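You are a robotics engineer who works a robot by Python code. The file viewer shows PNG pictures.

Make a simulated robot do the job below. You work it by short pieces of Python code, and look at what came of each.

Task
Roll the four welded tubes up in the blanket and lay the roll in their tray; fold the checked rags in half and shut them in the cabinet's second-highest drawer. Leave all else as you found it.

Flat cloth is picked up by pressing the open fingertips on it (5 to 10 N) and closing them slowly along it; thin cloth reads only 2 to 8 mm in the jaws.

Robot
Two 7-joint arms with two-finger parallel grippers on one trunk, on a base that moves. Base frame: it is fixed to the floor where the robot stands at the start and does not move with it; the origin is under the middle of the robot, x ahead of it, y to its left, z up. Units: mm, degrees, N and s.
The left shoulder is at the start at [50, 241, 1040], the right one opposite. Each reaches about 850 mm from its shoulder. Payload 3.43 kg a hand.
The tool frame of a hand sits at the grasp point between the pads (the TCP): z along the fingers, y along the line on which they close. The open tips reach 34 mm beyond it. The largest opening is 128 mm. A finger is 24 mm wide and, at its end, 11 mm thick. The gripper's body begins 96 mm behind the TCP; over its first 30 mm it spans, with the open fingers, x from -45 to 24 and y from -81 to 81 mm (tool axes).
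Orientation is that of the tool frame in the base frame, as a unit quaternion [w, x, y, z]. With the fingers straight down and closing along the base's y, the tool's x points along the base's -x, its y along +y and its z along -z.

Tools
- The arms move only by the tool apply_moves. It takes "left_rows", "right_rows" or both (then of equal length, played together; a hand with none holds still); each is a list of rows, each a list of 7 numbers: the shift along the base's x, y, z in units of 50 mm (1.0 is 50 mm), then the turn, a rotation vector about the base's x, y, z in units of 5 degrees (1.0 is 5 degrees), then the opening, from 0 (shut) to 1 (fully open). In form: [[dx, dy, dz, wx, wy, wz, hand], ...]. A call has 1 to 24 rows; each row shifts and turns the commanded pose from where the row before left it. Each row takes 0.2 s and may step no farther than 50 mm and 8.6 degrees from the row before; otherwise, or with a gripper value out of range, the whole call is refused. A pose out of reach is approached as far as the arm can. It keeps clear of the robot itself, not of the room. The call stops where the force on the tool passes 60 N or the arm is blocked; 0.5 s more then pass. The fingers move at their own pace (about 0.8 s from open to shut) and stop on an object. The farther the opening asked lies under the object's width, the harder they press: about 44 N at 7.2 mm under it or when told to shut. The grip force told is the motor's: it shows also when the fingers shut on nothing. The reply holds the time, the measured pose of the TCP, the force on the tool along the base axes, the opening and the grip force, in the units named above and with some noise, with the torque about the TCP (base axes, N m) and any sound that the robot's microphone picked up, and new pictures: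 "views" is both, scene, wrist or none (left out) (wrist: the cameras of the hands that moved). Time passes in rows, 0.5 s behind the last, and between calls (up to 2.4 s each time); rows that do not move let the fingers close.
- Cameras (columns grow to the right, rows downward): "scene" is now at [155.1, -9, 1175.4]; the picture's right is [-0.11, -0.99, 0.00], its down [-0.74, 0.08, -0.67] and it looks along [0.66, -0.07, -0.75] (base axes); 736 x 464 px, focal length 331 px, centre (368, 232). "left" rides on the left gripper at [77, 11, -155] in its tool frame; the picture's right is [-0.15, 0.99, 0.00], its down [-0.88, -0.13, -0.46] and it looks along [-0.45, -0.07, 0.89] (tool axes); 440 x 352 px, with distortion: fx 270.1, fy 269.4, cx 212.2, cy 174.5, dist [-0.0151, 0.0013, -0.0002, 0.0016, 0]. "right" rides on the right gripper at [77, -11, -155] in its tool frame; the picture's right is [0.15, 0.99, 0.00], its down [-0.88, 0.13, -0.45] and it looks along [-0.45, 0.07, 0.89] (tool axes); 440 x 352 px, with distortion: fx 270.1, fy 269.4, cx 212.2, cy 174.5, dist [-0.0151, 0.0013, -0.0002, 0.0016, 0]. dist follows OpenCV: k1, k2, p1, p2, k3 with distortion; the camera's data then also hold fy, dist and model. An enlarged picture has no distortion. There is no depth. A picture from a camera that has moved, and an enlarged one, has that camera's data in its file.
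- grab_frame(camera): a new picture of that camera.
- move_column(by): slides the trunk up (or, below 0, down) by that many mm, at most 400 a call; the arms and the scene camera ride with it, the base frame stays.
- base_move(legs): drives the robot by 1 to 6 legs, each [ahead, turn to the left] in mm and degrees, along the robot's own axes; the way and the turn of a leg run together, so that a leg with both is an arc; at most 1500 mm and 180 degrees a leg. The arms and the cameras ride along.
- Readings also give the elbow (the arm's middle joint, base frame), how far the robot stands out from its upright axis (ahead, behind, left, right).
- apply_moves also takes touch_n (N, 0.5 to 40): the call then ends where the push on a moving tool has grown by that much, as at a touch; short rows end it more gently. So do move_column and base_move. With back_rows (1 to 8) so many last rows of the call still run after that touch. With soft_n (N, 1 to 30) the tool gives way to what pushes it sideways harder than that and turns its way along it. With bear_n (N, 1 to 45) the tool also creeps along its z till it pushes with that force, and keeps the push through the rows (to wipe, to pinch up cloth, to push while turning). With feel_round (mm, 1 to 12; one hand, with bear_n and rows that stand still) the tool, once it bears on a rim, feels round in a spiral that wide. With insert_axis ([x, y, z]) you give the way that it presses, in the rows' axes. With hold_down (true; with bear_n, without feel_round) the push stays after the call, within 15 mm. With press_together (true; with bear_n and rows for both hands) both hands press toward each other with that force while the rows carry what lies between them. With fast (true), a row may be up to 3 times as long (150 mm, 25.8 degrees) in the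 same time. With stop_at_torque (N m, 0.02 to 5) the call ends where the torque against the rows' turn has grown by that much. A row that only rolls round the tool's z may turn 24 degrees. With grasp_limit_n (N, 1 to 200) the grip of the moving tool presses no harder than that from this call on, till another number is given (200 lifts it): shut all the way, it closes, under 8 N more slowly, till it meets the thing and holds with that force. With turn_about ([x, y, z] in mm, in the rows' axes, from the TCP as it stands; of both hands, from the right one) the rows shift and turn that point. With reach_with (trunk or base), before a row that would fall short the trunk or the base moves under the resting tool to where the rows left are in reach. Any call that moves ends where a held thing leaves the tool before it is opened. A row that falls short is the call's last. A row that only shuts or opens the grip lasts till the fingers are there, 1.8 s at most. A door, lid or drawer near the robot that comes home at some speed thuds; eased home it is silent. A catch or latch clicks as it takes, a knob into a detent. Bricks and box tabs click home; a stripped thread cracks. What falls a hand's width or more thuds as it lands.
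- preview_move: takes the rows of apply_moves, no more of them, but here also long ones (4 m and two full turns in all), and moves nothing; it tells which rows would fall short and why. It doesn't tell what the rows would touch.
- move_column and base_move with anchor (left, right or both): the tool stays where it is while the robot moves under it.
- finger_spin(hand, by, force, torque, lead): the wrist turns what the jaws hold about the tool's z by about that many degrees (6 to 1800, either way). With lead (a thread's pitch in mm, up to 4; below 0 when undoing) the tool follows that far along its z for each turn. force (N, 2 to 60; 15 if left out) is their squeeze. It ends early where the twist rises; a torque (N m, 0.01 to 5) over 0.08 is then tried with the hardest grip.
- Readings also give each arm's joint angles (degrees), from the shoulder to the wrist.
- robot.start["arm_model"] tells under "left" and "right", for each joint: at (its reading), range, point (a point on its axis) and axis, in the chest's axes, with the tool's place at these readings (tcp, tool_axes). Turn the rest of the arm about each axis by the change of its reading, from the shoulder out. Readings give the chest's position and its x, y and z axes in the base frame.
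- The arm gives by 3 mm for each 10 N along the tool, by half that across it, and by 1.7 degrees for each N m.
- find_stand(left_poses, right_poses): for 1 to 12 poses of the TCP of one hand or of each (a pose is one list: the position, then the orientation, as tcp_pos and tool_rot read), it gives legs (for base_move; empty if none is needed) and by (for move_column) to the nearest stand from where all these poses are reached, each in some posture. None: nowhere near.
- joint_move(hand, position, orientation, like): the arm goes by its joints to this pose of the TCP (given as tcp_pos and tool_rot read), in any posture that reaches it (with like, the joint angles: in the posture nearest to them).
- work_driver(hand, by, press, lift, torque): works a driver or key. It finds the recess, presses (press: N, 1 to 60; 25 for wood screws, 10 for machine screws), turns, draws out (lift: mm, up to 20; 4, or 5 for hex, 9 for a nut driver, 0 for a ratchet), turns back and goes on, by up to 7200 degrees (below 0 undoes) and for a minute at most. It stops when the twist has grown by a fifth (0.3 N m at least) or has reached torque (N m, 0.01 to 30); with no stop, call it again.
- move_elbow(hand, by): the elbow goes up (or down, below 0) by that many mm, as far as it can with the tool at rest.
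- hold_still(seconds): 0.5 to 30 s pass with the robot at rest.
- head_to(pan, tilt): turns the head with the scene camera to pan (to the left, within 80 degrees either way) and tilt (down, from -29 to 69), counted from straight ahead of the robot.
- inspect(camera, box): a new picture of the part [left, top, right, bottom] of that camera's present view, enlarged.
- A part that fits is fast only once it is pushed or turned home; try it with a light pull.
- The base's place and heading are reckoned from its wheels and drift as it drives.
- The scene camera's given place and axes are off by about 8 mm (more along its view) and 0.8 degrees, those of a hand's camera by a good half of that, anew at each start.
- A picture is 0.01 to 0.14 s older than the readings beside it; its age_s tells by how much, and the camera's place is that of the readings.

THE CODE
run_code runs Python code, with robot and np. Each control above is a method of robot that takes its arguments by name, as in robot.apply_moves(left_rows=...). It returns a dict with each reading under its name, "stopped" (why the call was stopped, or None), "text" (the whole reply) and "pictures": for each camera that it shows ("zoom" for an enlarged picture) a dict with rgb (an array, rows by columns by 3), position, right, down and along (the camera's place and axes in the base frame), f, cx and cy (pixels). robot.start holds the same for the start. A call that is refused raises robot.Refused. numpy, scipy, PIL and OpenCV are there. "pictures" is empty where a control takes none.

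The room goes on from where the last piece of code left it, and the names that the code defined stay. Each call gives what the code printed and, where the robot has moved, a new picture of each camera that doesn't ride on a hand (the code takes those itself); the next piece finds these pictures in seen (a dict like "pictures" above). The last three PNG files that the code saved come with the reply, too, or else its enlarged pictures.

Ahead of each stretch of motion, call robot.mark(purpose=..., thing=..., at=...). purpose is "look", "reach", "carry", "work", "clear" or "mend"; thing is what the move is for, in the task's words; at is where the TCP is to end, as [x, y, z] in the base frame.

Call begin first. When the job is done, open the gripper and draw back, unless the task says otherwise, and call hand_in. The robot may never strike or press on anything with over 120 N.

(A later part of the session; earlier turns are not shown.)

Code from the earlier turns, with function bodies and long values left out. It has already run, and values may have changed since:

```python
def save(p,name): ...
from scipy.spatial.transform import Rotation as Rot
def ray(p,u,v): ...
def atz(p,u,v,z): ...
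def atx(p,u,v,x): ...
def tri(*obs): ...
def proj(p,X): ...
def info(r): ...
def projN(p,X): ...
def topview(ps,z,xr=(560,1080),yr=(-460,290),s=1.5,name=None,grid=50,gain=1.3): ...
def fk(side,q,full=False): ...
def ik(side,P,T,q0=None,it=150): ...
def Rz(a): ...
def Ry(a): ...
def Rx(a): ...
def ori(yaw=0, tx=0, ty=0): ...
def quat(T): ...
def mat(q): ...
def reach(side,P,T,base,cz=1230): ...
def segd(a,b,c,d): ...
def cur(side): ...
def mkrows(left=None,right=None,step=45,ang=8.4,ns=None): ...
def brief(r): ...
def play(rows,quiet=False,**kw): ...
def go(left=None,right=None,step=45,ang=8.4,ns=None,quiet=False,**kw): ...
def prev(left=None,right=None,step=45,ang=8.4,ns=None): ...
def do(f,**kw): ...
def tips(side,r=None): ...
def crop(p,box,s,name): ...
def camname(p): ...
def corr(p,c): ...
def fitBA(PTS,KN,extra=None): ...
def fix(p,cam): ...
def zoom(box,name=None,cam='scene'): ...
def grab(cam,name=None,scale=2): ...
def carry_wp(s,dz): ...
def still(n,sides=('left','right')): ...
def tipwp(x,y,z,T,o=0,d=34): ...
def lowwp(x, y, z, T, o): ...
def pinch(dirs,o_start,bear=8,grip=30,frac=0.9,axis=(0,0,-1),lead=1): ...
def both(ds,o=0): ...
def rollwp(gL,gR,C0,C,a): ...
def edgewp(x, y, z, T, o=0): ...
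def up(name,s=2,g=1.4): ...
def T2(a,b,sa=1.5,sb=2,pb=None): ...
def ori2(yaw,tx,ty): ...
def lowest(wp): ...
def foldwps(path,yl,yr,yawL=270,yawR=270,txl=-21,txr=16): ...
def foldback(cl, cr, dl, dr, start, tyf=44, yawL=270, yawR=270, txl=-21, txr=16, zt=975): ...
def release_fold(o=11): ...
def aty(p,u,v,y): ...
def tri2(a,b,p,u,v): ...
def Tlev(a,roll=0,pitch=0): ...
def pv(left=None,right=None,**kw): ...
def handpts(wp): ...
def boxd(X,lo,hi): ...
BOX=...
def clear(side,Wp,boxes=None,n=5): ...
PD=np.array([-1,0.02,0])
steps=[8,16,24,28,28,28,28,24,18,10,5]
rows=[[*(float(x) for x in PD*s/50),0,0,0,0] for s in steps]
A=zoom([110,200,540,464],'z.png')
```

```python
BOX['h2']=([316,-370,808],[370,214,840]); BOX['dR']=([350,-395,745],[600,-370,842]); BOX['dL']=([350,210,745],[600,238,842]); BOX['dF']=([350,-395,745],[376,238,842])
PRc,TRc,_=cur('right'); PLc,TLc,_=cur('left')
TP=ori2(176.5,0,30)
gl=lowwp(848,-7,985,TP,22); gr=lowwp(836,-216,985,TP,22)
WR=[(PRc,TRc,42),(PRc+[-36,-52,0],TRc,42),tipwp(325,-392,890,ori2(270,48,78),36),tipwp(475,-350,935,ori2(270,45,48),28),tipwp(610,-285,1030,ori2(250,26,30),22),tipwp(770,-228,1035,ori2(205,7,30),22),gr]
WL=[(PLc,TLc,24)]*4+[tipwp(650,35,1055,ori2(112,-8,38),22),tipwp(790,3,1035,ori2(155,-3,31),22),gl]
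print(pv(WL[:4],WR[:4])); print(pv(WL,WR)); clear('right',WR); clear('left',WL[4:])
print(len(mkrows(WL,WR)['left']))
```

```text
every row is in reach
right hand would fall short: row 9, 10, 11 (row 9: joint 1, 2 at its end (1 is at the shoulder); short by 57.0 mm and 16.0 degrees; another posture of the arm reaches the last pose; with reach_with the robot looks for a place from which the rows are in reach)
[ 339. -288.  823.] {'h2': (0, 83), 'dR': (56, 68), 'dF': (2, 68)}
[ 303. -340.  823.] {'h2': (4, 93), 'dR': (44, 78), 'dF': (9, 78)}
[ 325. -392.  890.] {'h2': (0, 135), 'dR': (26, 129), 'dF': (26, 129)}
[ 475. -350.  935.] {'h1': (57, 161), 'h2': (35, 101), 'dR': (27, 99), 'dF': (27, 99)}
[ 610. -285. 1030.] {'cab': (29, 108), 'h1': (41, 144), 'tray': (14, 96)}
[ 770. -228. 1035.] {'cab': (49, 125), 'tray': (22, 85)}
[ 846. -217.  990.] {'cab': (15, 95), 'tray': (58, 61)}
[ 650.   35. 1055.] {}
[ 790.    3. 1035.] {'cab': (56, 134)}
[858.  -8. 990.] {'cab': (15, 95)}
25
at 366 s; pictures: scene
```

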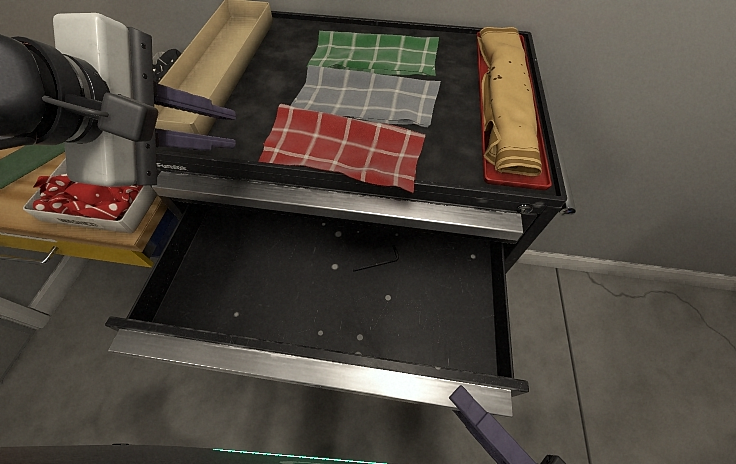

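```python
def mk(v):
    WR=[(PRc,TRc,42),(PRc+[-38,-54,0],TRc,42)]+v+[gr]
    n=len(WR)
    WL=[(PLc,TLc,24)]*(n-3)+[tipwp(650,35,1055,ori2(112,-8,38),22),tipwp(790,3,1035,ori2(155,-3,31),22),gl]
    return WL,WR
V=[[tipwp(305,-385,890,ori2(270,48,78),36),tipwp(475,-350,940,ori2(270,45,48),28),tipwp(600,-275,1040,ori2(250,26,30),22),tipwp(770,-228,1040,ori2(205,7,30),22)],
   [tipwp(305,-385,890,ori2(270,52,78),36),tipwp(450,-380,950,ori2(270,58,48),28),tipwp(600,-290,1045,ori2(262,40,25),22),tipwp(770,-228,1040,ori2(215,10,28),22)],
   [tipwp(305,-385,890,ori2(270,48,75),36),tipwp(430,-370,900,ori2(270,45,35),28),tipwp(580,-290,1030,ori2(255,30,15),22),tipwp(770,-228,1040,ori2(205,7,25),22)]]
for v in V:
    WL,WR=mk(v); n=len(mkrows(WL,WR,50,8.55)['left'])
    print(n,pv(WL[:-1],WR[:-1],step=50,ang=8.55)); print('   ',pv(WL,WR,step=50,ang=8.55)[:200])
```

```text
24 right hand would fall short: row 19, 20 (row 19: joint 1, 2 at its end (1 is at the shoulder); short by 29.0 mm and 8.0 degrees; another posture of the arm reaches the last pose; with reach_with the robot looks for a place from which the rows are in reach)
    right hand would fall short: row 19, 20, 21, 22, 23, 24 (row 19: joint 1, 2 at its end (1 is at the shoulder); short by 29.0 mm and 8.0 degrees; another posture of the arm reaches the last pose; with 
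26 right hand would fall short: row 16, 17, 18, 19, 20, 21 (row 16: joint 2, 5 at its end (1 is at the shoulder); short by 19.0 mm and 5.0 degrees; another posture of the arm reaches the last pose; with reach_with the robot looks for a place from which the rows are in reach)
    right hand would fall short: row 8, 9, 10, 11, 12 (row 8: joint 2, 5 at its end (1 is at the shoulder); short by 28.0 mm and 8.0 degrees; another posture of the arm reaches the last pose; with reach_w
26 right hand would fall short: row 20, 21, 22 (row 20: joint 1, 2 at its end (1 is at the shoulder); short by 8.0 mm and 2.0 degrees; another posture of the arm reaches the last pose; with reach_with the robot looks for a place from which the rows are in reach)
    every row is in reach
at 366 s; pictures: scene
```

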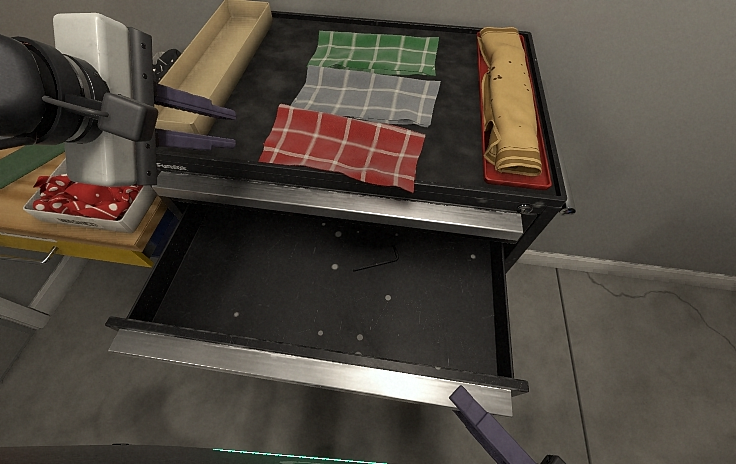

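```python
import io,contextlib,time
def minclear(side,Wp,start=0,n=5):
    P0,T0,o0=cur(side); m=999
    for i,w in enumerate(Wp):
        rv=Rot.from_matrix(w[1]@T0.T).as_rotvec()
        if i>=start:
            for k in range(1,n+1):
                f=k/n; F,H=handpts((P0+(w[0]-P0)*f,Rot.from_rotvec(rv*f).as_matrix()@T0,o0+(w[2]-o0)*f))
                for lo,hi in BOX.values(): m=min(m,boxd(F,lo,hi),boxd(H,lo,hi))
        P0,T0,o0=w
    return m
rng=np.random.default_rng(0); good=[]; t0=time.time(); tried=0
while time.time()-t0<50 and len(good)<6:
    a1=(rng.uniform(420,490),rng.uniform(-370,-280),rng.uniform(880,930),rng.uniform(20,45),rng.uniform(25,50))
    a2=(rng.uniform(520,600),rng.uniform(-300,-230),rng.uniform(1010,1040),rng.uniform(235,270),rng.uniform(5,30),rng.uniform(15,35))
    WR=[(PRc+[-38,-54,0],TRc,42),tipwp(303,-380,888,ori2(270,46,75),36),tipwp(*a1[:3],ori2(270,a1[3],a1[4]),28),tipwp(*a2[:3],ori2(*a2[3:]),22),tipwp(780,-226,1030,ori2(198,5,28),22),gr]
    if minclear('right',WR[:-1],2)<18: continue
    n=len(mkrows(None,WR,50,8.55)['right'])
    if n>24: continue
    tried+=1; t=pv(None,WR,step=50,ang=8.55)
    if 'every' in t: good.append((n,np.round(a1),np.round(a2),WR))
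print(tried); 
for g_ in good: print(g_[:3])
```

```text
179
(24, array([ 490., -285.,  903.,   39.,   37.]), array([ 562., -245., 1022.,  261.,   23.,   34.]))
(24, array([ 489., -294.,  901.,   44.,   49.]), array([ 560., -247., 1037.,  252.,   27.,   29.]))
(23, array([ 480., -311.,  894.,   39.,   36.]), array([ 599., -270., 1035.,  236.,   23.,   23.]))
(23, array([ 482., -314.,  891.,   33.,   36.]), array([ 594., -235., 1026.,  244.,   11.,   19.]))
(23, array([ 472., -297.,  894.,   41.,   43.]), array([ 577., -267., 1026.,  239.,   26.,   28.]))
(24, array([ 471., -280.,  893.,   40.,   26.]), array([ 558., -235., 1028.,  247.,   23.,   26.]))
at 366 s; pictures: scene
```

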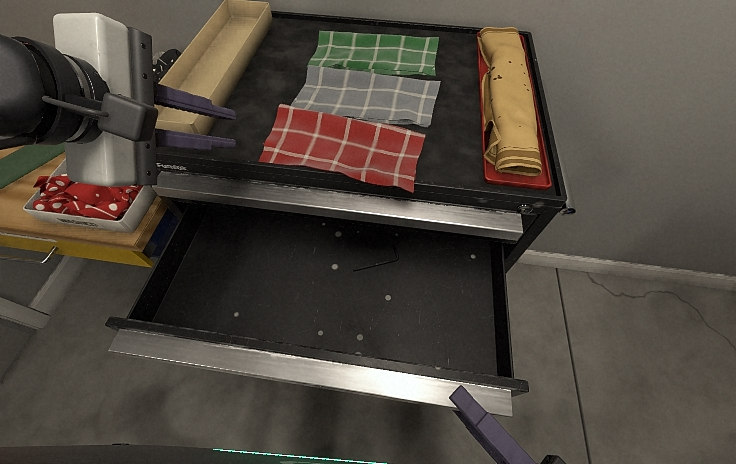

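```python
WRall=good[4][3]
robot.mark(purpose="clear",thing="the cabinet's second-highest drawer",at=[float(x) for x in WRall[1][0]])
r=go(None,[(PRc,TRc,42)],quiet=True)
print(cur('right')[2])
r=go(None,WRall[:3],step=[30,45,50],ang=8.55)
WL=[tipwp(650,35,1055,ori2(112,-8,38),22),tipwp(790,3,1035,ori2(155,-3,31),22),gl]
print(pv(WL,WRall[3:],step=50,ang=8.55)); print(pv(WL,WRall[3:],step=40)); print(r.get('right_elbow'), [k for k in r if 'elbow' in k])
```

```text
41.8
t=371.3 stop=None
 L P=[560.6, 53.8, 1071.1] z=[ 0.68 -0.18 -0.71] x=[-0.12 -0.98  0.13] F=[0.1, 0.6, -0.5] open=24.0 grip=0.1 q=[112, 71, -112, 138, -124, 57, -17]
 R P=[452.6, -318.5, 910.3] z=[ 0.52  0.65 -0.55] x=[-0.45  0.76  0.48] F=[-2.4, -1.8, -0.9] open=26.9 grip=0.1 q=[26, 80, -76, 139, -9, -19, -173]
 base [116.8, -183.9, 2.8] chest z 1231
 >> right joints allow a turn about the tool's z of: [360.0, -30.0]
 >> stops so far: 1
every row is in reach
every row is in reach
[226.0, -723.0, 1170.0] ['left_elbow', 'right_elbow']
at 371 s; pictures: scene
```

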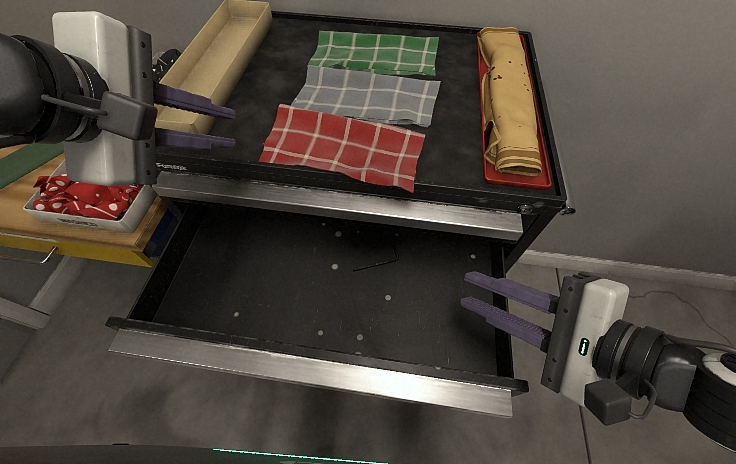

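```python
robot.mark(purpose="reach",thing="checked rags",at=[float(x) for x in gl[0]-[0,0,22]])
r=go(WL,WRall[3:],step=40)
pl=zoom([130,80,310,224],'l.png','left'); pr=zoom([130,80,310,224],'r.png','right'); up('l.png',2,1.3); up('r.png',2,1.3)
```

```text
t=375.2 stop=None
 L P=[840.6, -7.2, 1019.6] z=[ 0.5   0.   -0.87] x=[ 0.87 -0.06  0.5 ] F=[-2.0, 0.7, -0.3] open=20.9 grip=0.1 q=[93, 12, -100, 46, -97, 60, 31]
 R P=[828.9, -216.7, 1020.5] z=[ 0.5   0.   -0.87] x=[ 0.86 -0.06  0.5 ] F=[0.7, -0.7, 0.0] open=20.9 grip=0.1 q=[90, 5, -93, 48, 70, -67, -126]
 base [116.7, -183.9, 2.8] chest z 1231
 >> left joints allow a turn about the tool's z of: [200.0, -140.0]
 >> right joints allow a turn about the tool's z of: [310.0, -40.0]
 >> stops so far: 1
at 375 s; pictures: scene, l.png, r.png
```

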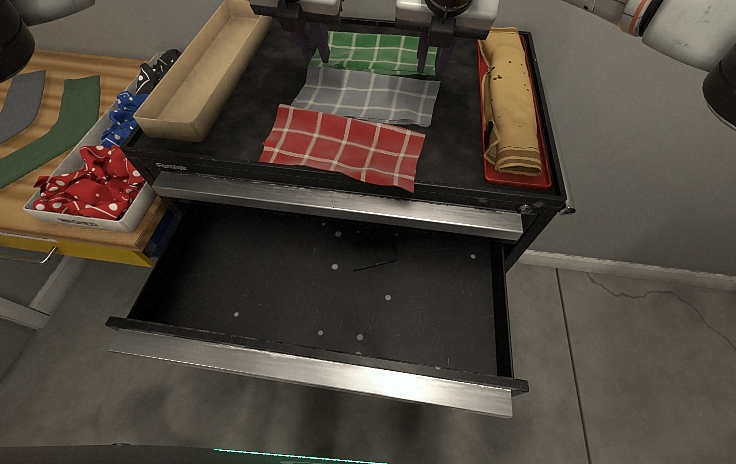

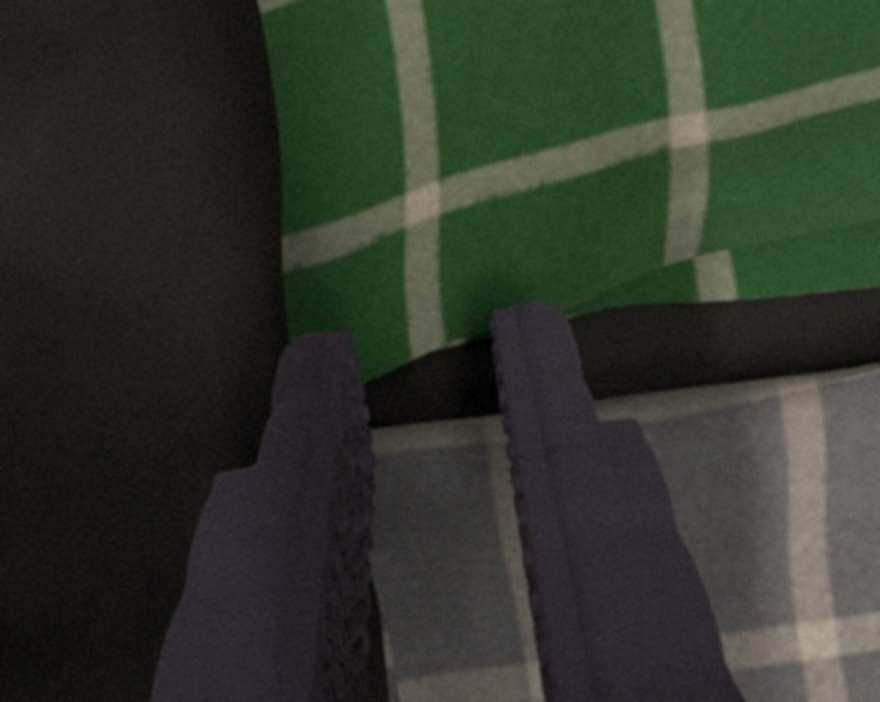

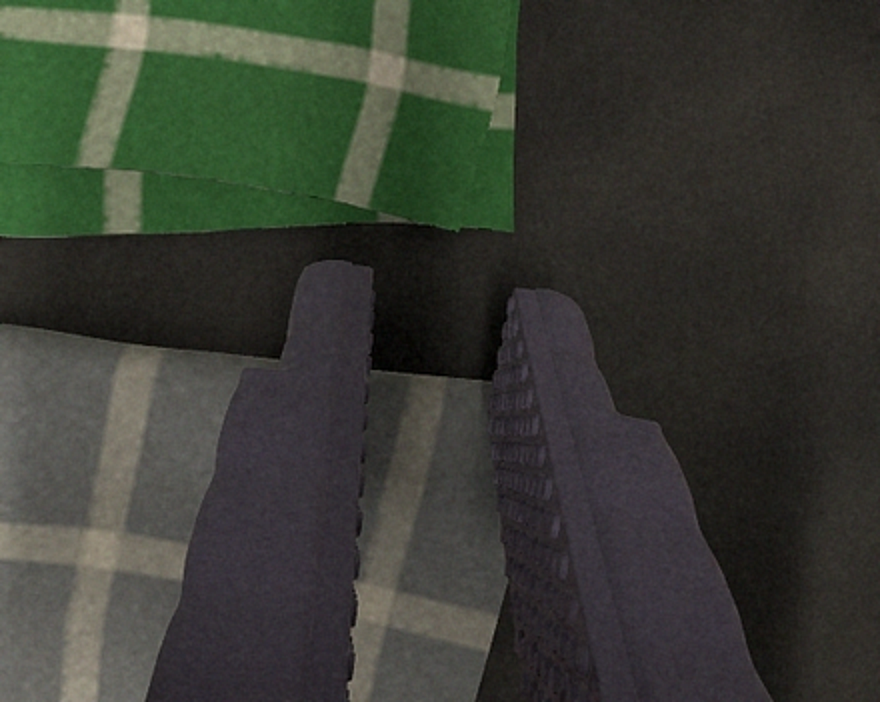

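```python
for q in [(372,428),(500,417),(800,377),(372,580),(388,690)]: print('L',q,np.round(atz(pl,q[0]/2,q[1]/2,965),1))
for q in [(490,380),(380,371),(150,348),(505,590),(480,695)]: print('R',q,np.round(atz(pr,q[0]/2,q[1]/2,965),1))
for q in [(365,385),(290,330),(600,310)]: print('green L',q,np.round(atz(pl,q[0]/2,q[1]/2,962),1))
for q in [(513,231),(457,230),(495,80)]: print('green R',q,np.round(atz(pr,q[0]/2,q[1]/2,962),1))
```

```text
L (372, 428) [854.8   6.5 965. ]
L (500, 417) [852.4 -16.2 965. ]
L (800, 377) [849.4 -68.2 965. ]
L (372, 580) [828.2  11.5 965. ]
L (388, 690) [808.6  12.2 965. ]
R (490, 380) [ 843.8 -228.7  965. ]
R (380, 371) [ 843.8 -208.9  965. ]
R (150, 348) [ 844.3 -167.8  965. ]
R (505, 590) [ 806.6 -234.4  965. ]
R (480, 695) [ 787.7 -231.4  965. ]
green L (365, 385) [863.    6.7 962. ]
green L (290, 330) [875.5  18.4 962. ]
green L (600, 310) [868.  -37.1 962. ]
green R (513, 231) [ 871.8 -231.1  962. ]
green R (457, 230) [ 871.1 -220.8  962. ]
green R (495, 80) [ 899.5 -225.6  962. ]
at 375 s; pictures: none, as the robot has not moved
```

```python
gl=lowwp(840,-9.5,966,TP,21); gr=lowwp(831,-218,966,TP,21)
r=go([gl],[gr],step=10,quiet=True)
robot.mark(purpose="work",thing="checked rags",at=[float(x) for x in gl[0]+[0,-7,-2]])
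dy=np.array([np.sin(np.radians(3.5)),np.cos(np.radians(3.5)),0])
r=pinch({'left':-dy,'right':dy},21,bear=7,lead=3)
pl=zoom([130,80,310,224],'l.png','left'); pr=zoom([130,80,310,224],'r.png','right'); up('l.png',2,1.3); up('r.png',2,1.3)
A=zoom([270,30,470,156],'z.png'); up('z.png',2,1.5)
```

```text
t=379.3 stop=None
 L P=[832.3, -17.1, 996.5] z=[ 0.51 -0.   -0.86] x=[ 0.86 -0.06  0.51] F=[-0.7, 3.8, 7.4] open=0.0 grip=34.5 q=[91, 13, -101, 49, -100, 57, 36]
 R P=[824.3, -212.8, 996.9] z=[ 0.51 -0.   -0.86] x=[ 0.86 -0.07  0.5 ] F=[0.7, 0.1, 6.6] open=0.0 grip=34.3 q=[89, 5, -96, 48, 70, -64, -123]
 base [116.8, -183.9, 2.8] chest z 1231
 >> left joints allow a turn about the tool's z of: [200.0, -140.0]
 >> right joints allow a turn about the tool's z of: [320.0, -50.0]
 >> stops so far: 1
at 381 s; pictures: scene, l.png, r.png, z.png
```

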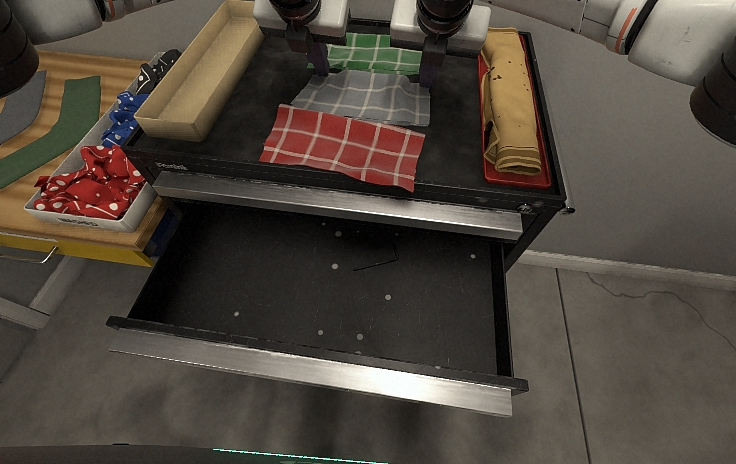

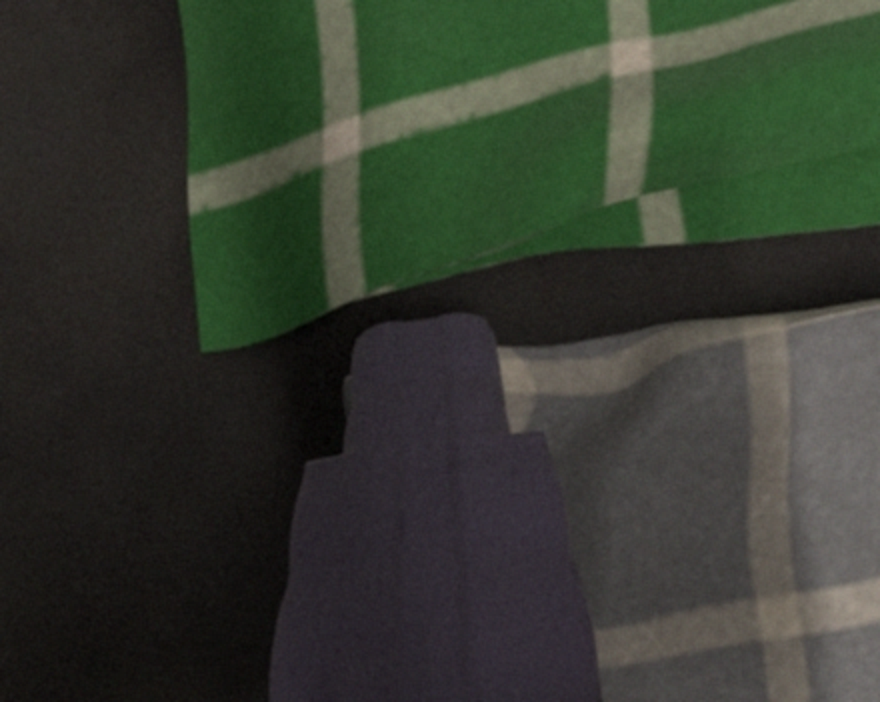

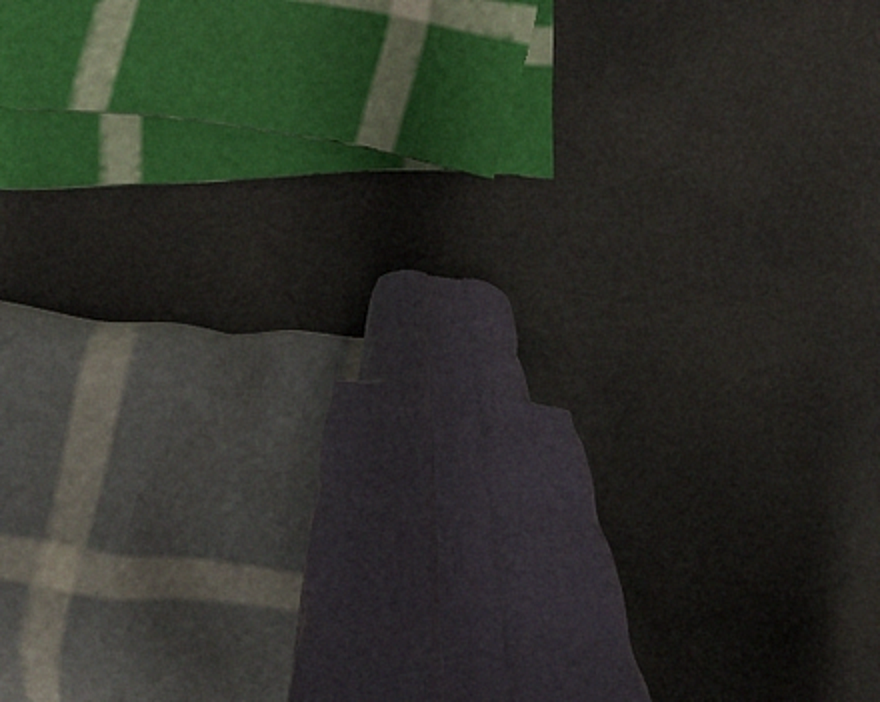

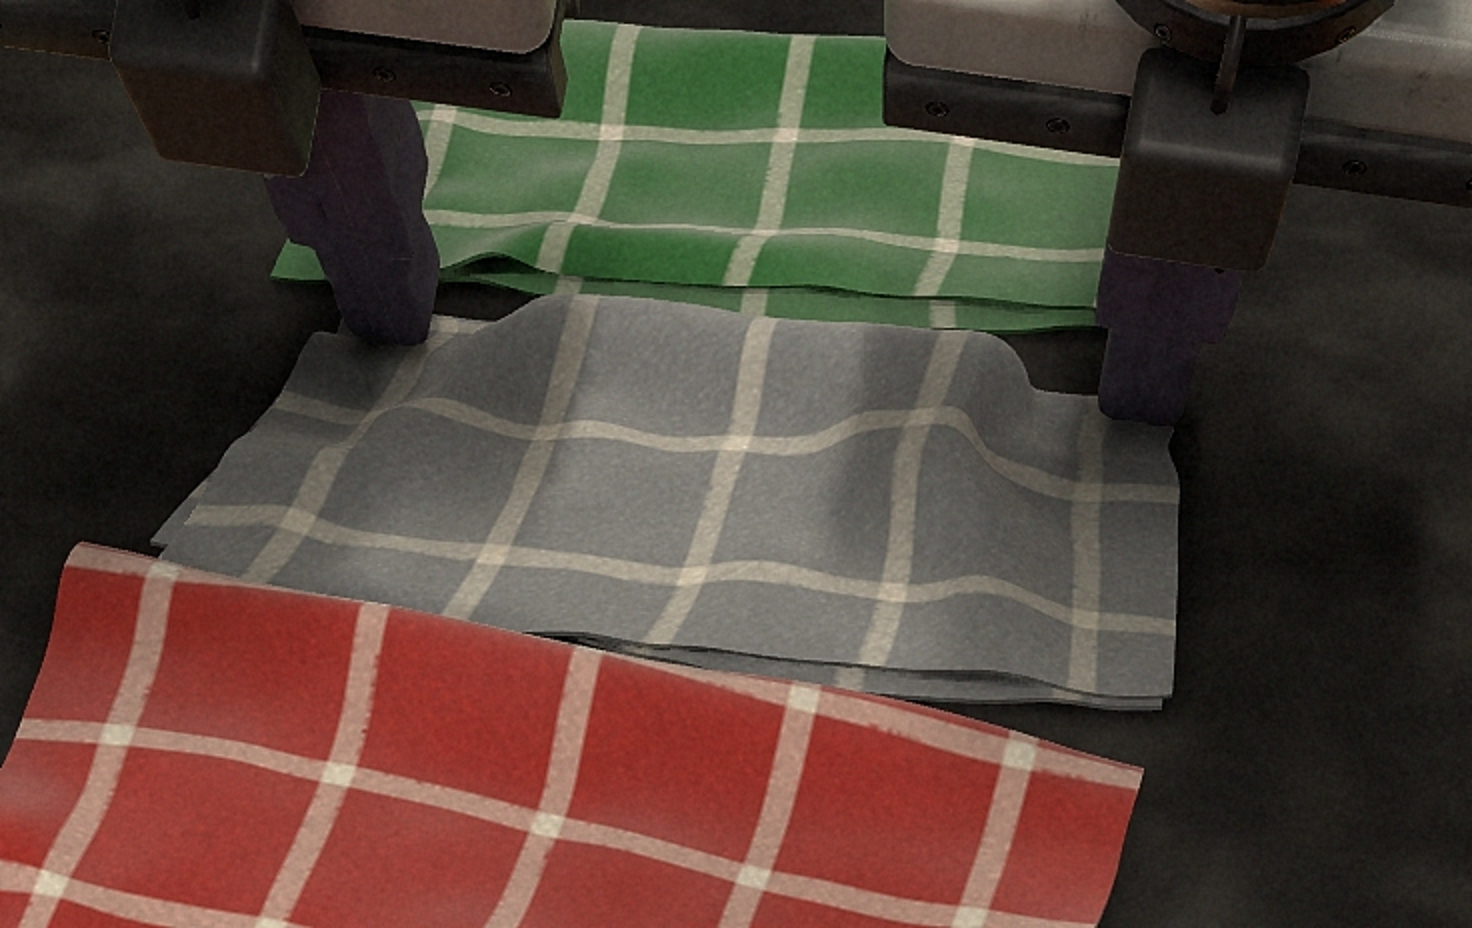

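```python
TP2=ori2(176.5,0,23)
up_l=lowwp(838,-18,974,ori2(176.5,0,28),4); up_r=lowwp(830,-212,974,ori2(176.5,0,28),4)
hl=lowwp(838,-18,978,TP2,40); hr=lowwp(830,-211,978,TP2,40)
print(pv([up_l,hl,lowwp(838,-18,961,TP2,40)],[up_r,hr,lowwp(830,-211,961,TP2,40)]))
robot.mark(purpose="mend",thing="checked rags",at=[float(x) for x in hl[0]])
r=go([(up_l[0],up_l[1],0),hl],[(up_r[0],up_r[1],0),hr],step=12,ns=[0,3])
pl=zoom([130,80,310,224],'l.png','left'); pr=zoom([130,80,310,224],'r.png','right'); up('l.png',2,1.3); up('r.png',2,1.3)
A=zoom([270,30,470,156],'z.png'); up('z.png',2,1.5)
```

```text
every row is in reach
t=383.7 stop=None
 L P=[834.6, -19.5, 1007.8] z=[ 0.39 -0.   -0.92] x=[ 0.92 -0.07  0.39] F=[-1.3, 1.9, -0.7] open=40.0 grip=0.1 q=[91, 4, -97, 30, -92, 66, 21]
 R P=[826.4, -210.5, 1008.1] z=[ 0.39  0.01 -0.92] x=[ 0.92 -0.06  0.39] F=[-0.4, 0.9, 0.0] open=40.0 grip=0.1 q=[90, -2, -92, 31, 78, -70, -137]
 base [116.8, -183.9, 2.8] chest z 1230
 >> left joints allow a turn about the tool's z of: [190.0, -150.0]
 >> right joints allow a turn about the tool's z of: [310.0, -30.0]
 >> stops so far: 1
at 384 s; pictures: scene, l.png, r.png, z.png
```

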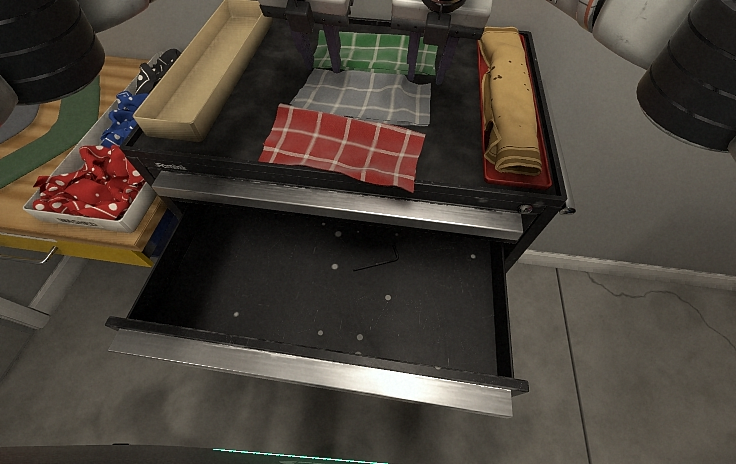

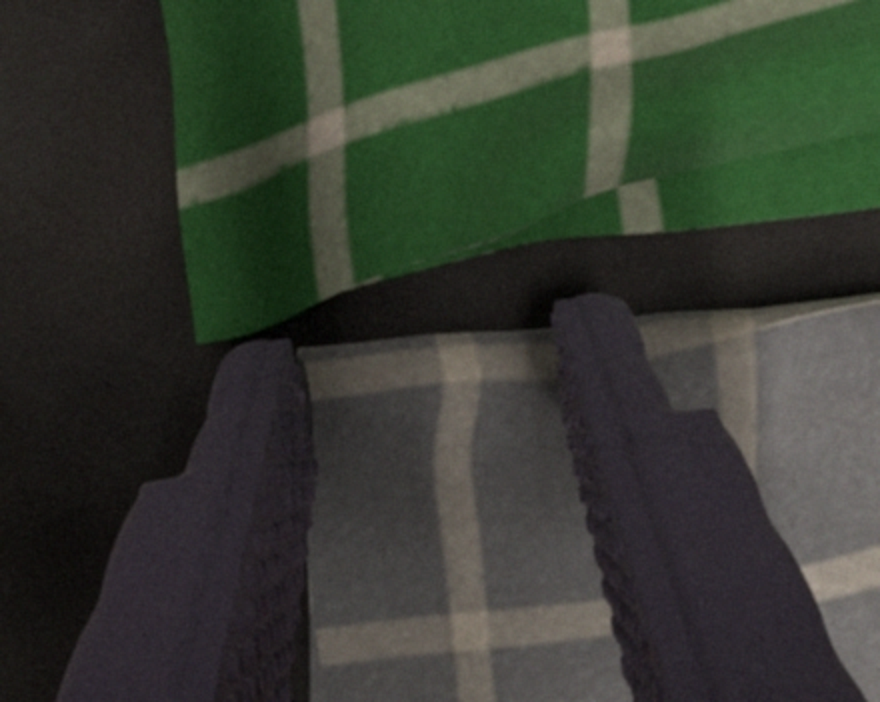

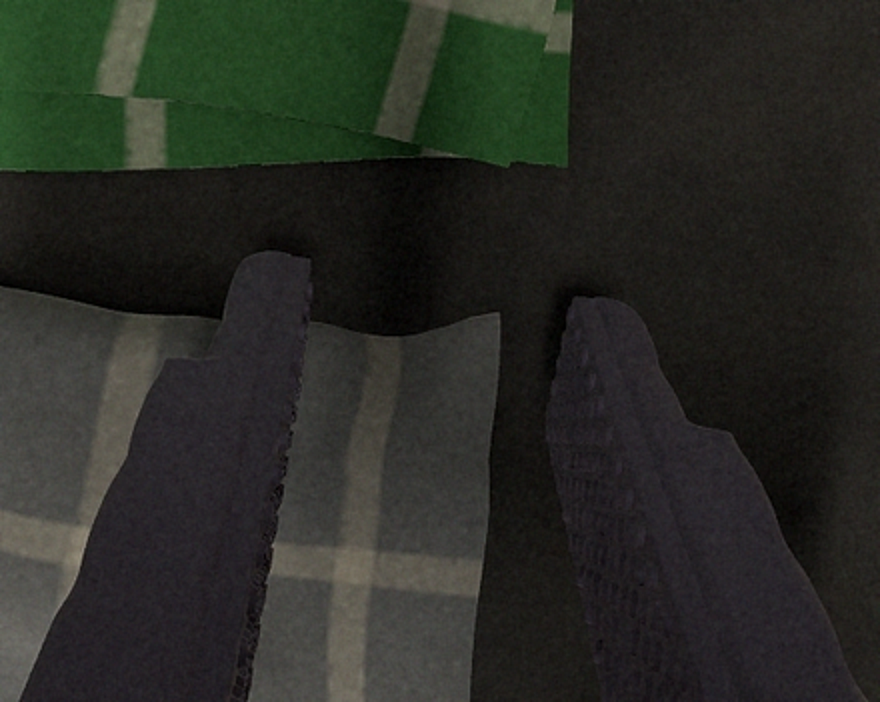

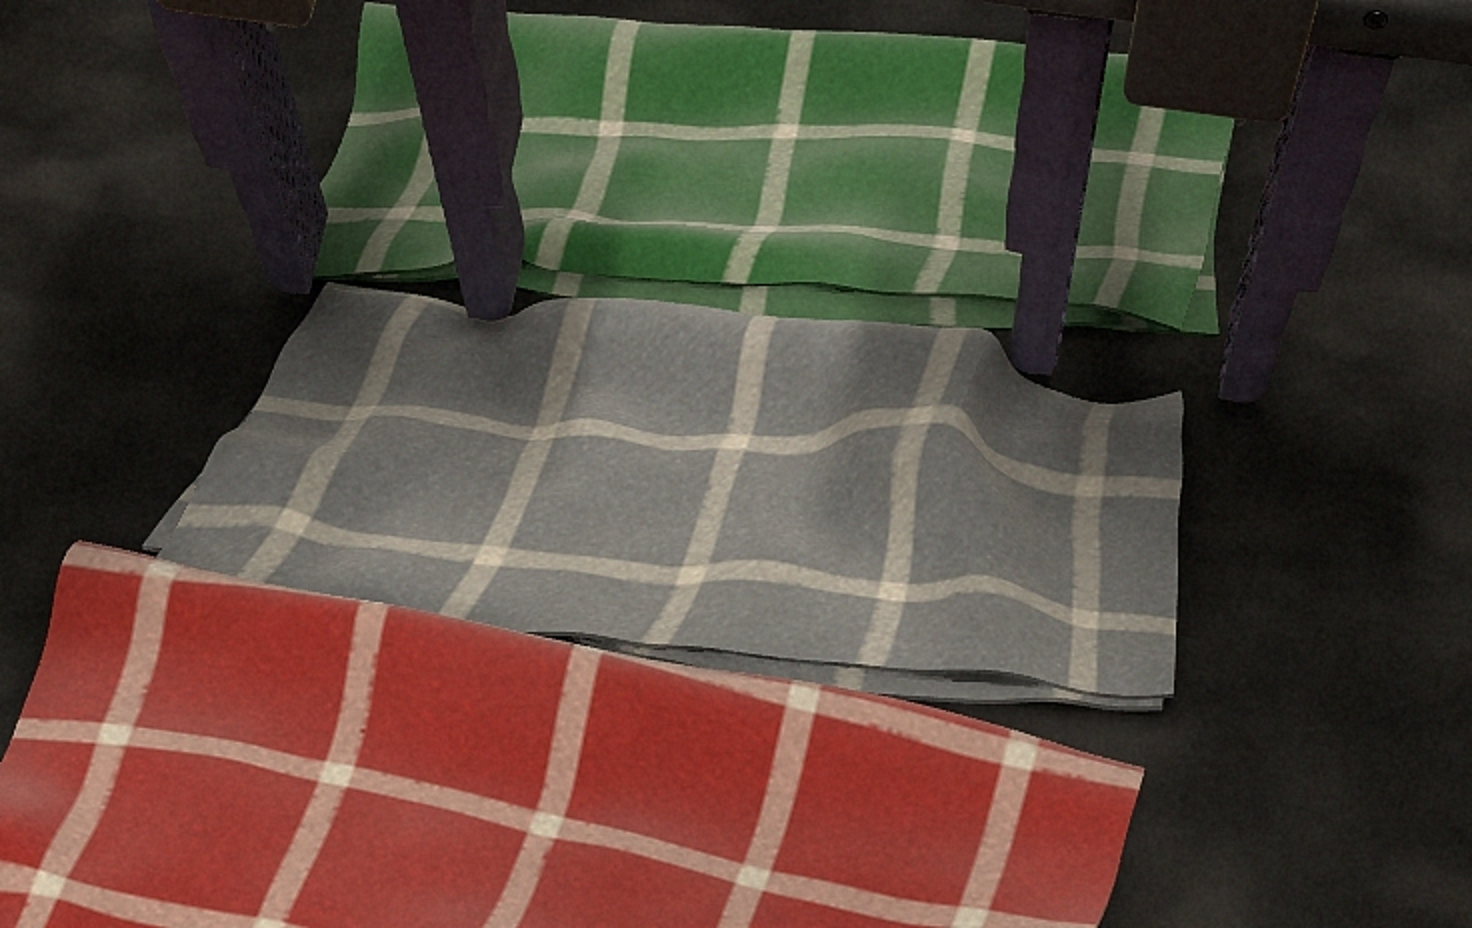

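```python
print('L',tri((A,327/2,283/2),(pl,298/2,349/2)),'R',tri((A,1183/2,392/2),(pr,498/2,313/2)))
for q in [(310,600),(310,690)]: print('L',q,np.round(atz(pl,q[0]/2,q[1]/2,964),1))
for q in [(488,450),(480,590)]: print('R',q,np.round(atz(pr,q[0]/2,q[1]/2,964),1))
for s in ('left','right'):
    P,T,o=cur(s); print(s,[np.round(P+T@np.array([-9,y*o/2,34])) for y in (-1,1)])
```

```text
L (array([858.503,   2.124, 961.412]), [0.5, 0.5]) R (array([ 846.167, -222.478,  958.511]), [0.5, 0.5])
L (310, 600) [815.9   9.2 964. ]
L (310, 690) [800.5  12.5 964. ]
R (488, 450) [ 822.7 -221.9  964. ]
R (480, 590) [ 798.5 -222.8  964. ]
left [array([841.,   1., 973.]), array([838., -39., 972.])]
right [array([ 832., -190.,  974.]), array([ 830., -230.,  973.])]
at 384 s; pictures: none, as the robot has not moved
```

```python
gl=lowwp(842,-13,964,TP2,40); gr=lowwp(832,-205,964,TP2,40)
r=go([gl],[gr],step=10,quiet=True)
r=pinch({'left':-dy*0.25,'right':dy*0.25},40,bear=8,lead=3)
pl=zoom([130,80,310,224],'l.png','left'); pr=zoom([130,80,310,224],'r.png','right'); up('l.png',2,1.3); up('r.png',2,1.3)
A=zoom([270,30,470,156],'z.png'); up('z.png',2,1.5)
```

```text
t=394.4 stop=None
 L P=[838.7, -19.7, 996.6] z=[ 0.39 -0.   -0.92] x=[ 0.92 -0.06  0.39] F=[1.2, -1.2, 7.8] open=3.2 grip=27.4 q=[89, 2, -97, 26, -91, 65, 19]
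 R P=[828.8, -203.8, 997.0] z=[ 0.39 -0.01 -0.92] x=[ 0.92 -0.07  0.39] F=[-1.4, 0.8, 9.5] open=4.6 grip=28.5 q=[88, -6, -91, 23, 77, -69, -139]
 base [116.8, -183.9, 2.8] chest z 1231
 >> left joints allow a turn about the tool's z of: [190.0, -150.0]
 >> right joints allow a turn about the tool's z of: [310.0, -30.0]
 >> stops so far: 1
at 394 s; pictures: scene, l.png, r.png, z.png
```

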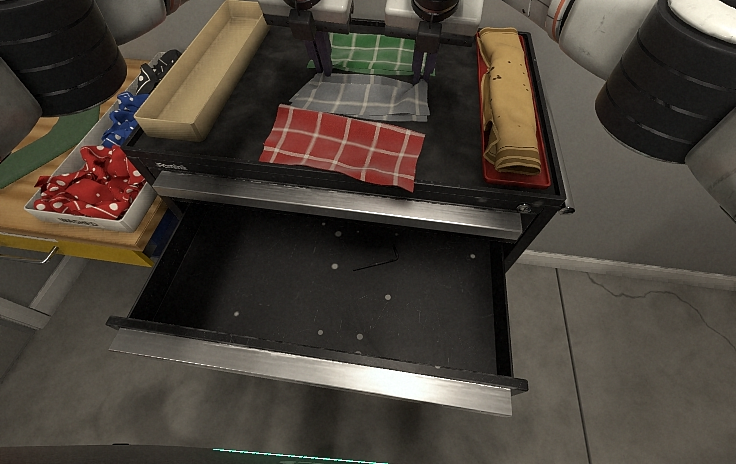

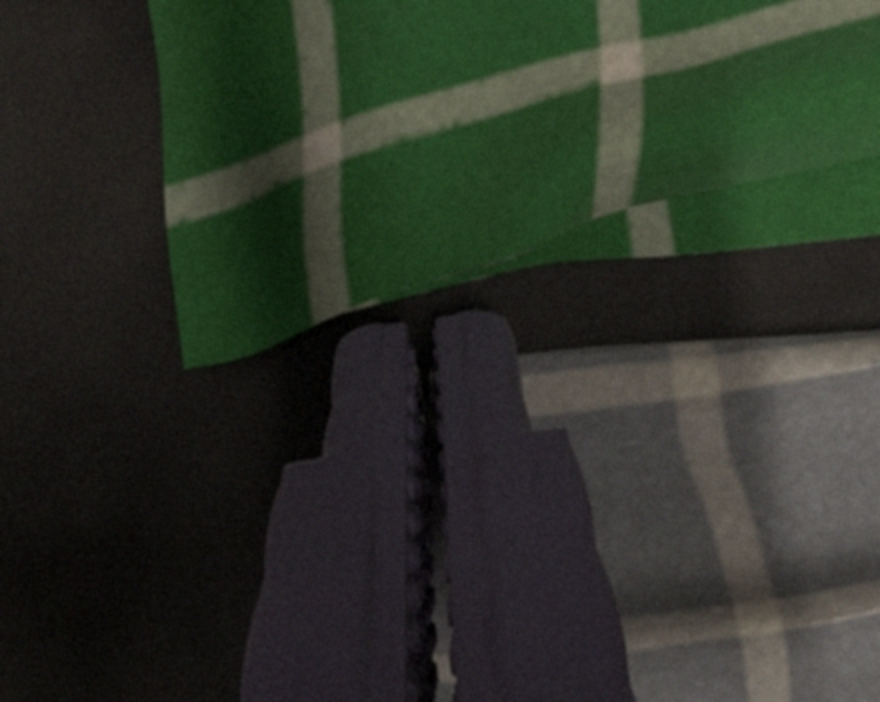

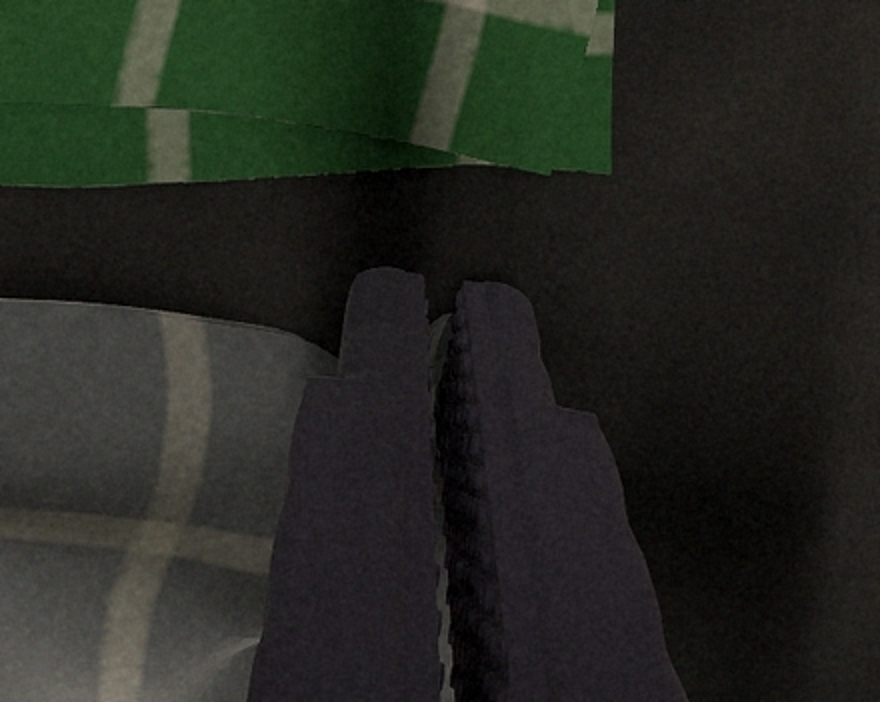

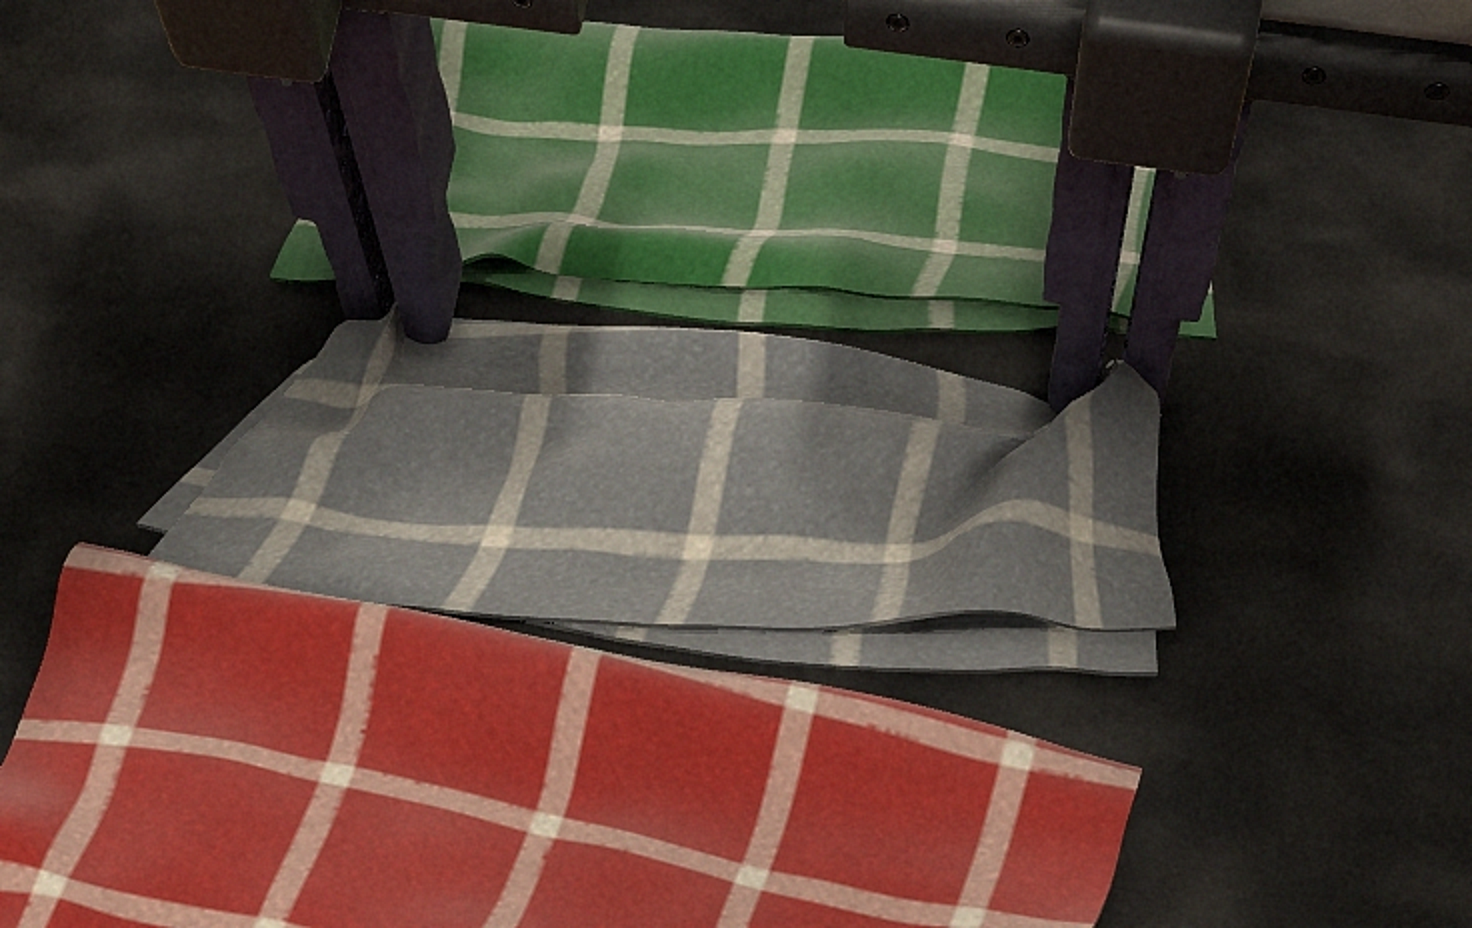

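```python
def two(path,yl,yr,dxl=0,yaw=178):
    return [tipwp(x+dxl,yl,z,ori2(yaw,0,t),0) for x,z,t in path],[tipwp(x,yr,z,ori2(yaw,0,t),0) for x,z,t in path]
carry=[(835,1000,25),(812,1070,27),(740,1108,24),(600,1108,16),(490,1070,8),(440,985,3),(432,905,2)]
L,R=two(carry,-19,-203,dxl=6)
lay=[(436,880,4),(458,848,10),(486,810,18),(508,773,24)]
L2,R2=two(lay,-19,-203,dxl=4)
print(len(mkrows(L,R,40)['left']),pv(L,R,step=40)); print(pv(L+L2,R+R2,step=48))
clear('left',(L+L2)[3:]); clear('right',(R+R2)[3:])
```

```text
19 every row is in reach
every row is in reach
[ 606.  -19. 1108.] {'cab': (20, 119)}
[ 496.  -19. 1070.] {}
[446. -19. 985.] {}
[438. -19. 905.] {}
[440. -19. 880.] {}
[462. -19. 848.] {}
[490. -19. 810.] {'cab': (86, 54)}
[512. -19. 773.] {'cab': (65, 43), 'h1': (75, 37), 'h2': (90, 22), 'h3': (48, 176), 'dF': (84, 20)}
[ 600. -203. 1108.] {'cab': (20, 120)}
[ 490. -203. 1070.] {}
[ 440. -203.  985.] {}
[ 432. -203.  905.] {}
[ 436. -203.  880.] {}
[ 458. -203.  848.] {}
[ 486. -203.  810.] {'cab': (90, 58)}
[ 508. -203.  773.] {'cab': (69, 47), 'h1': (79, 39), 'h2': (87, 22), 'h3': (50, 178), 'dF': (81, 20)}
at 394 s; pictures: scene
```

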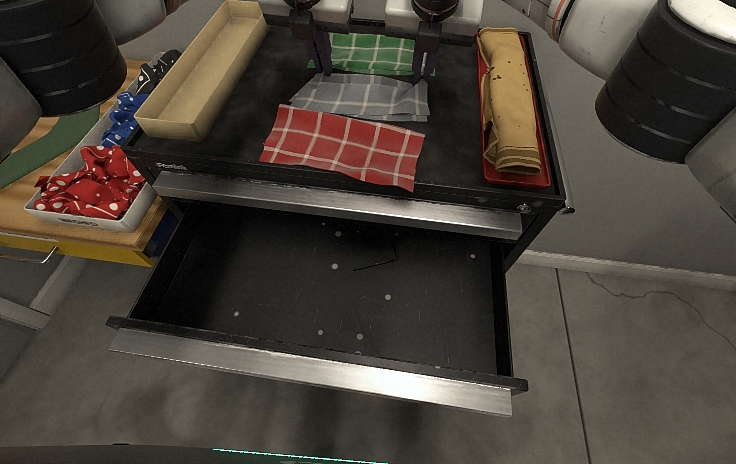

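```python
robot.mark(purpose="carry",thing="checked rags",at=[495.,-19.,804.])
r=go(L,R,step=[20,30,40,40,40,40,30])
p=grab('scene','s.png'); pl=grab('left','l.png'); pr=grab('right','r.png'); up('l.png',1,1.5); up('r.png',1,1.5)
```

```text
t=396.2 stop=stopped in row 7 (right hand): the held thing left the tool; the commanded pose is now the measured one
 L P=[796.0, -28.5, 1092.7] z=[ 0.44 -0.03 -0.9 ] x=[ 0.9  -0.03  0.44] F=[2.1, -4.7, -5.2] open=3.2 grip=27.6 q=[101, 17, -97, 58, -94, 70, 37]
 R P=[791.4, -200.0, 1099.3] z=[ 0.45  0.01 -0.89] x=[ 0.89 -0.03  0.45] F=[-0.9, 0.4, -1.2] open=0.0 grip=33.4 q=[98, 6, -90, 54, 75, -78, -126]
 base [116.8, -183.8, 2.8] chest z 1232
 >> left joints allow a turn about the tool's z of: [210.0, -130.0]
 >> right joints allow a turn about the tool's z of: [320.0, -40.0]
 >> stops so far: 1
 >> stopped in row 7 (right hand): the held thing left the tool; the commanded pose is now the measured one
at 397 s; pictures: scene, s.png, l.png, r.png
```

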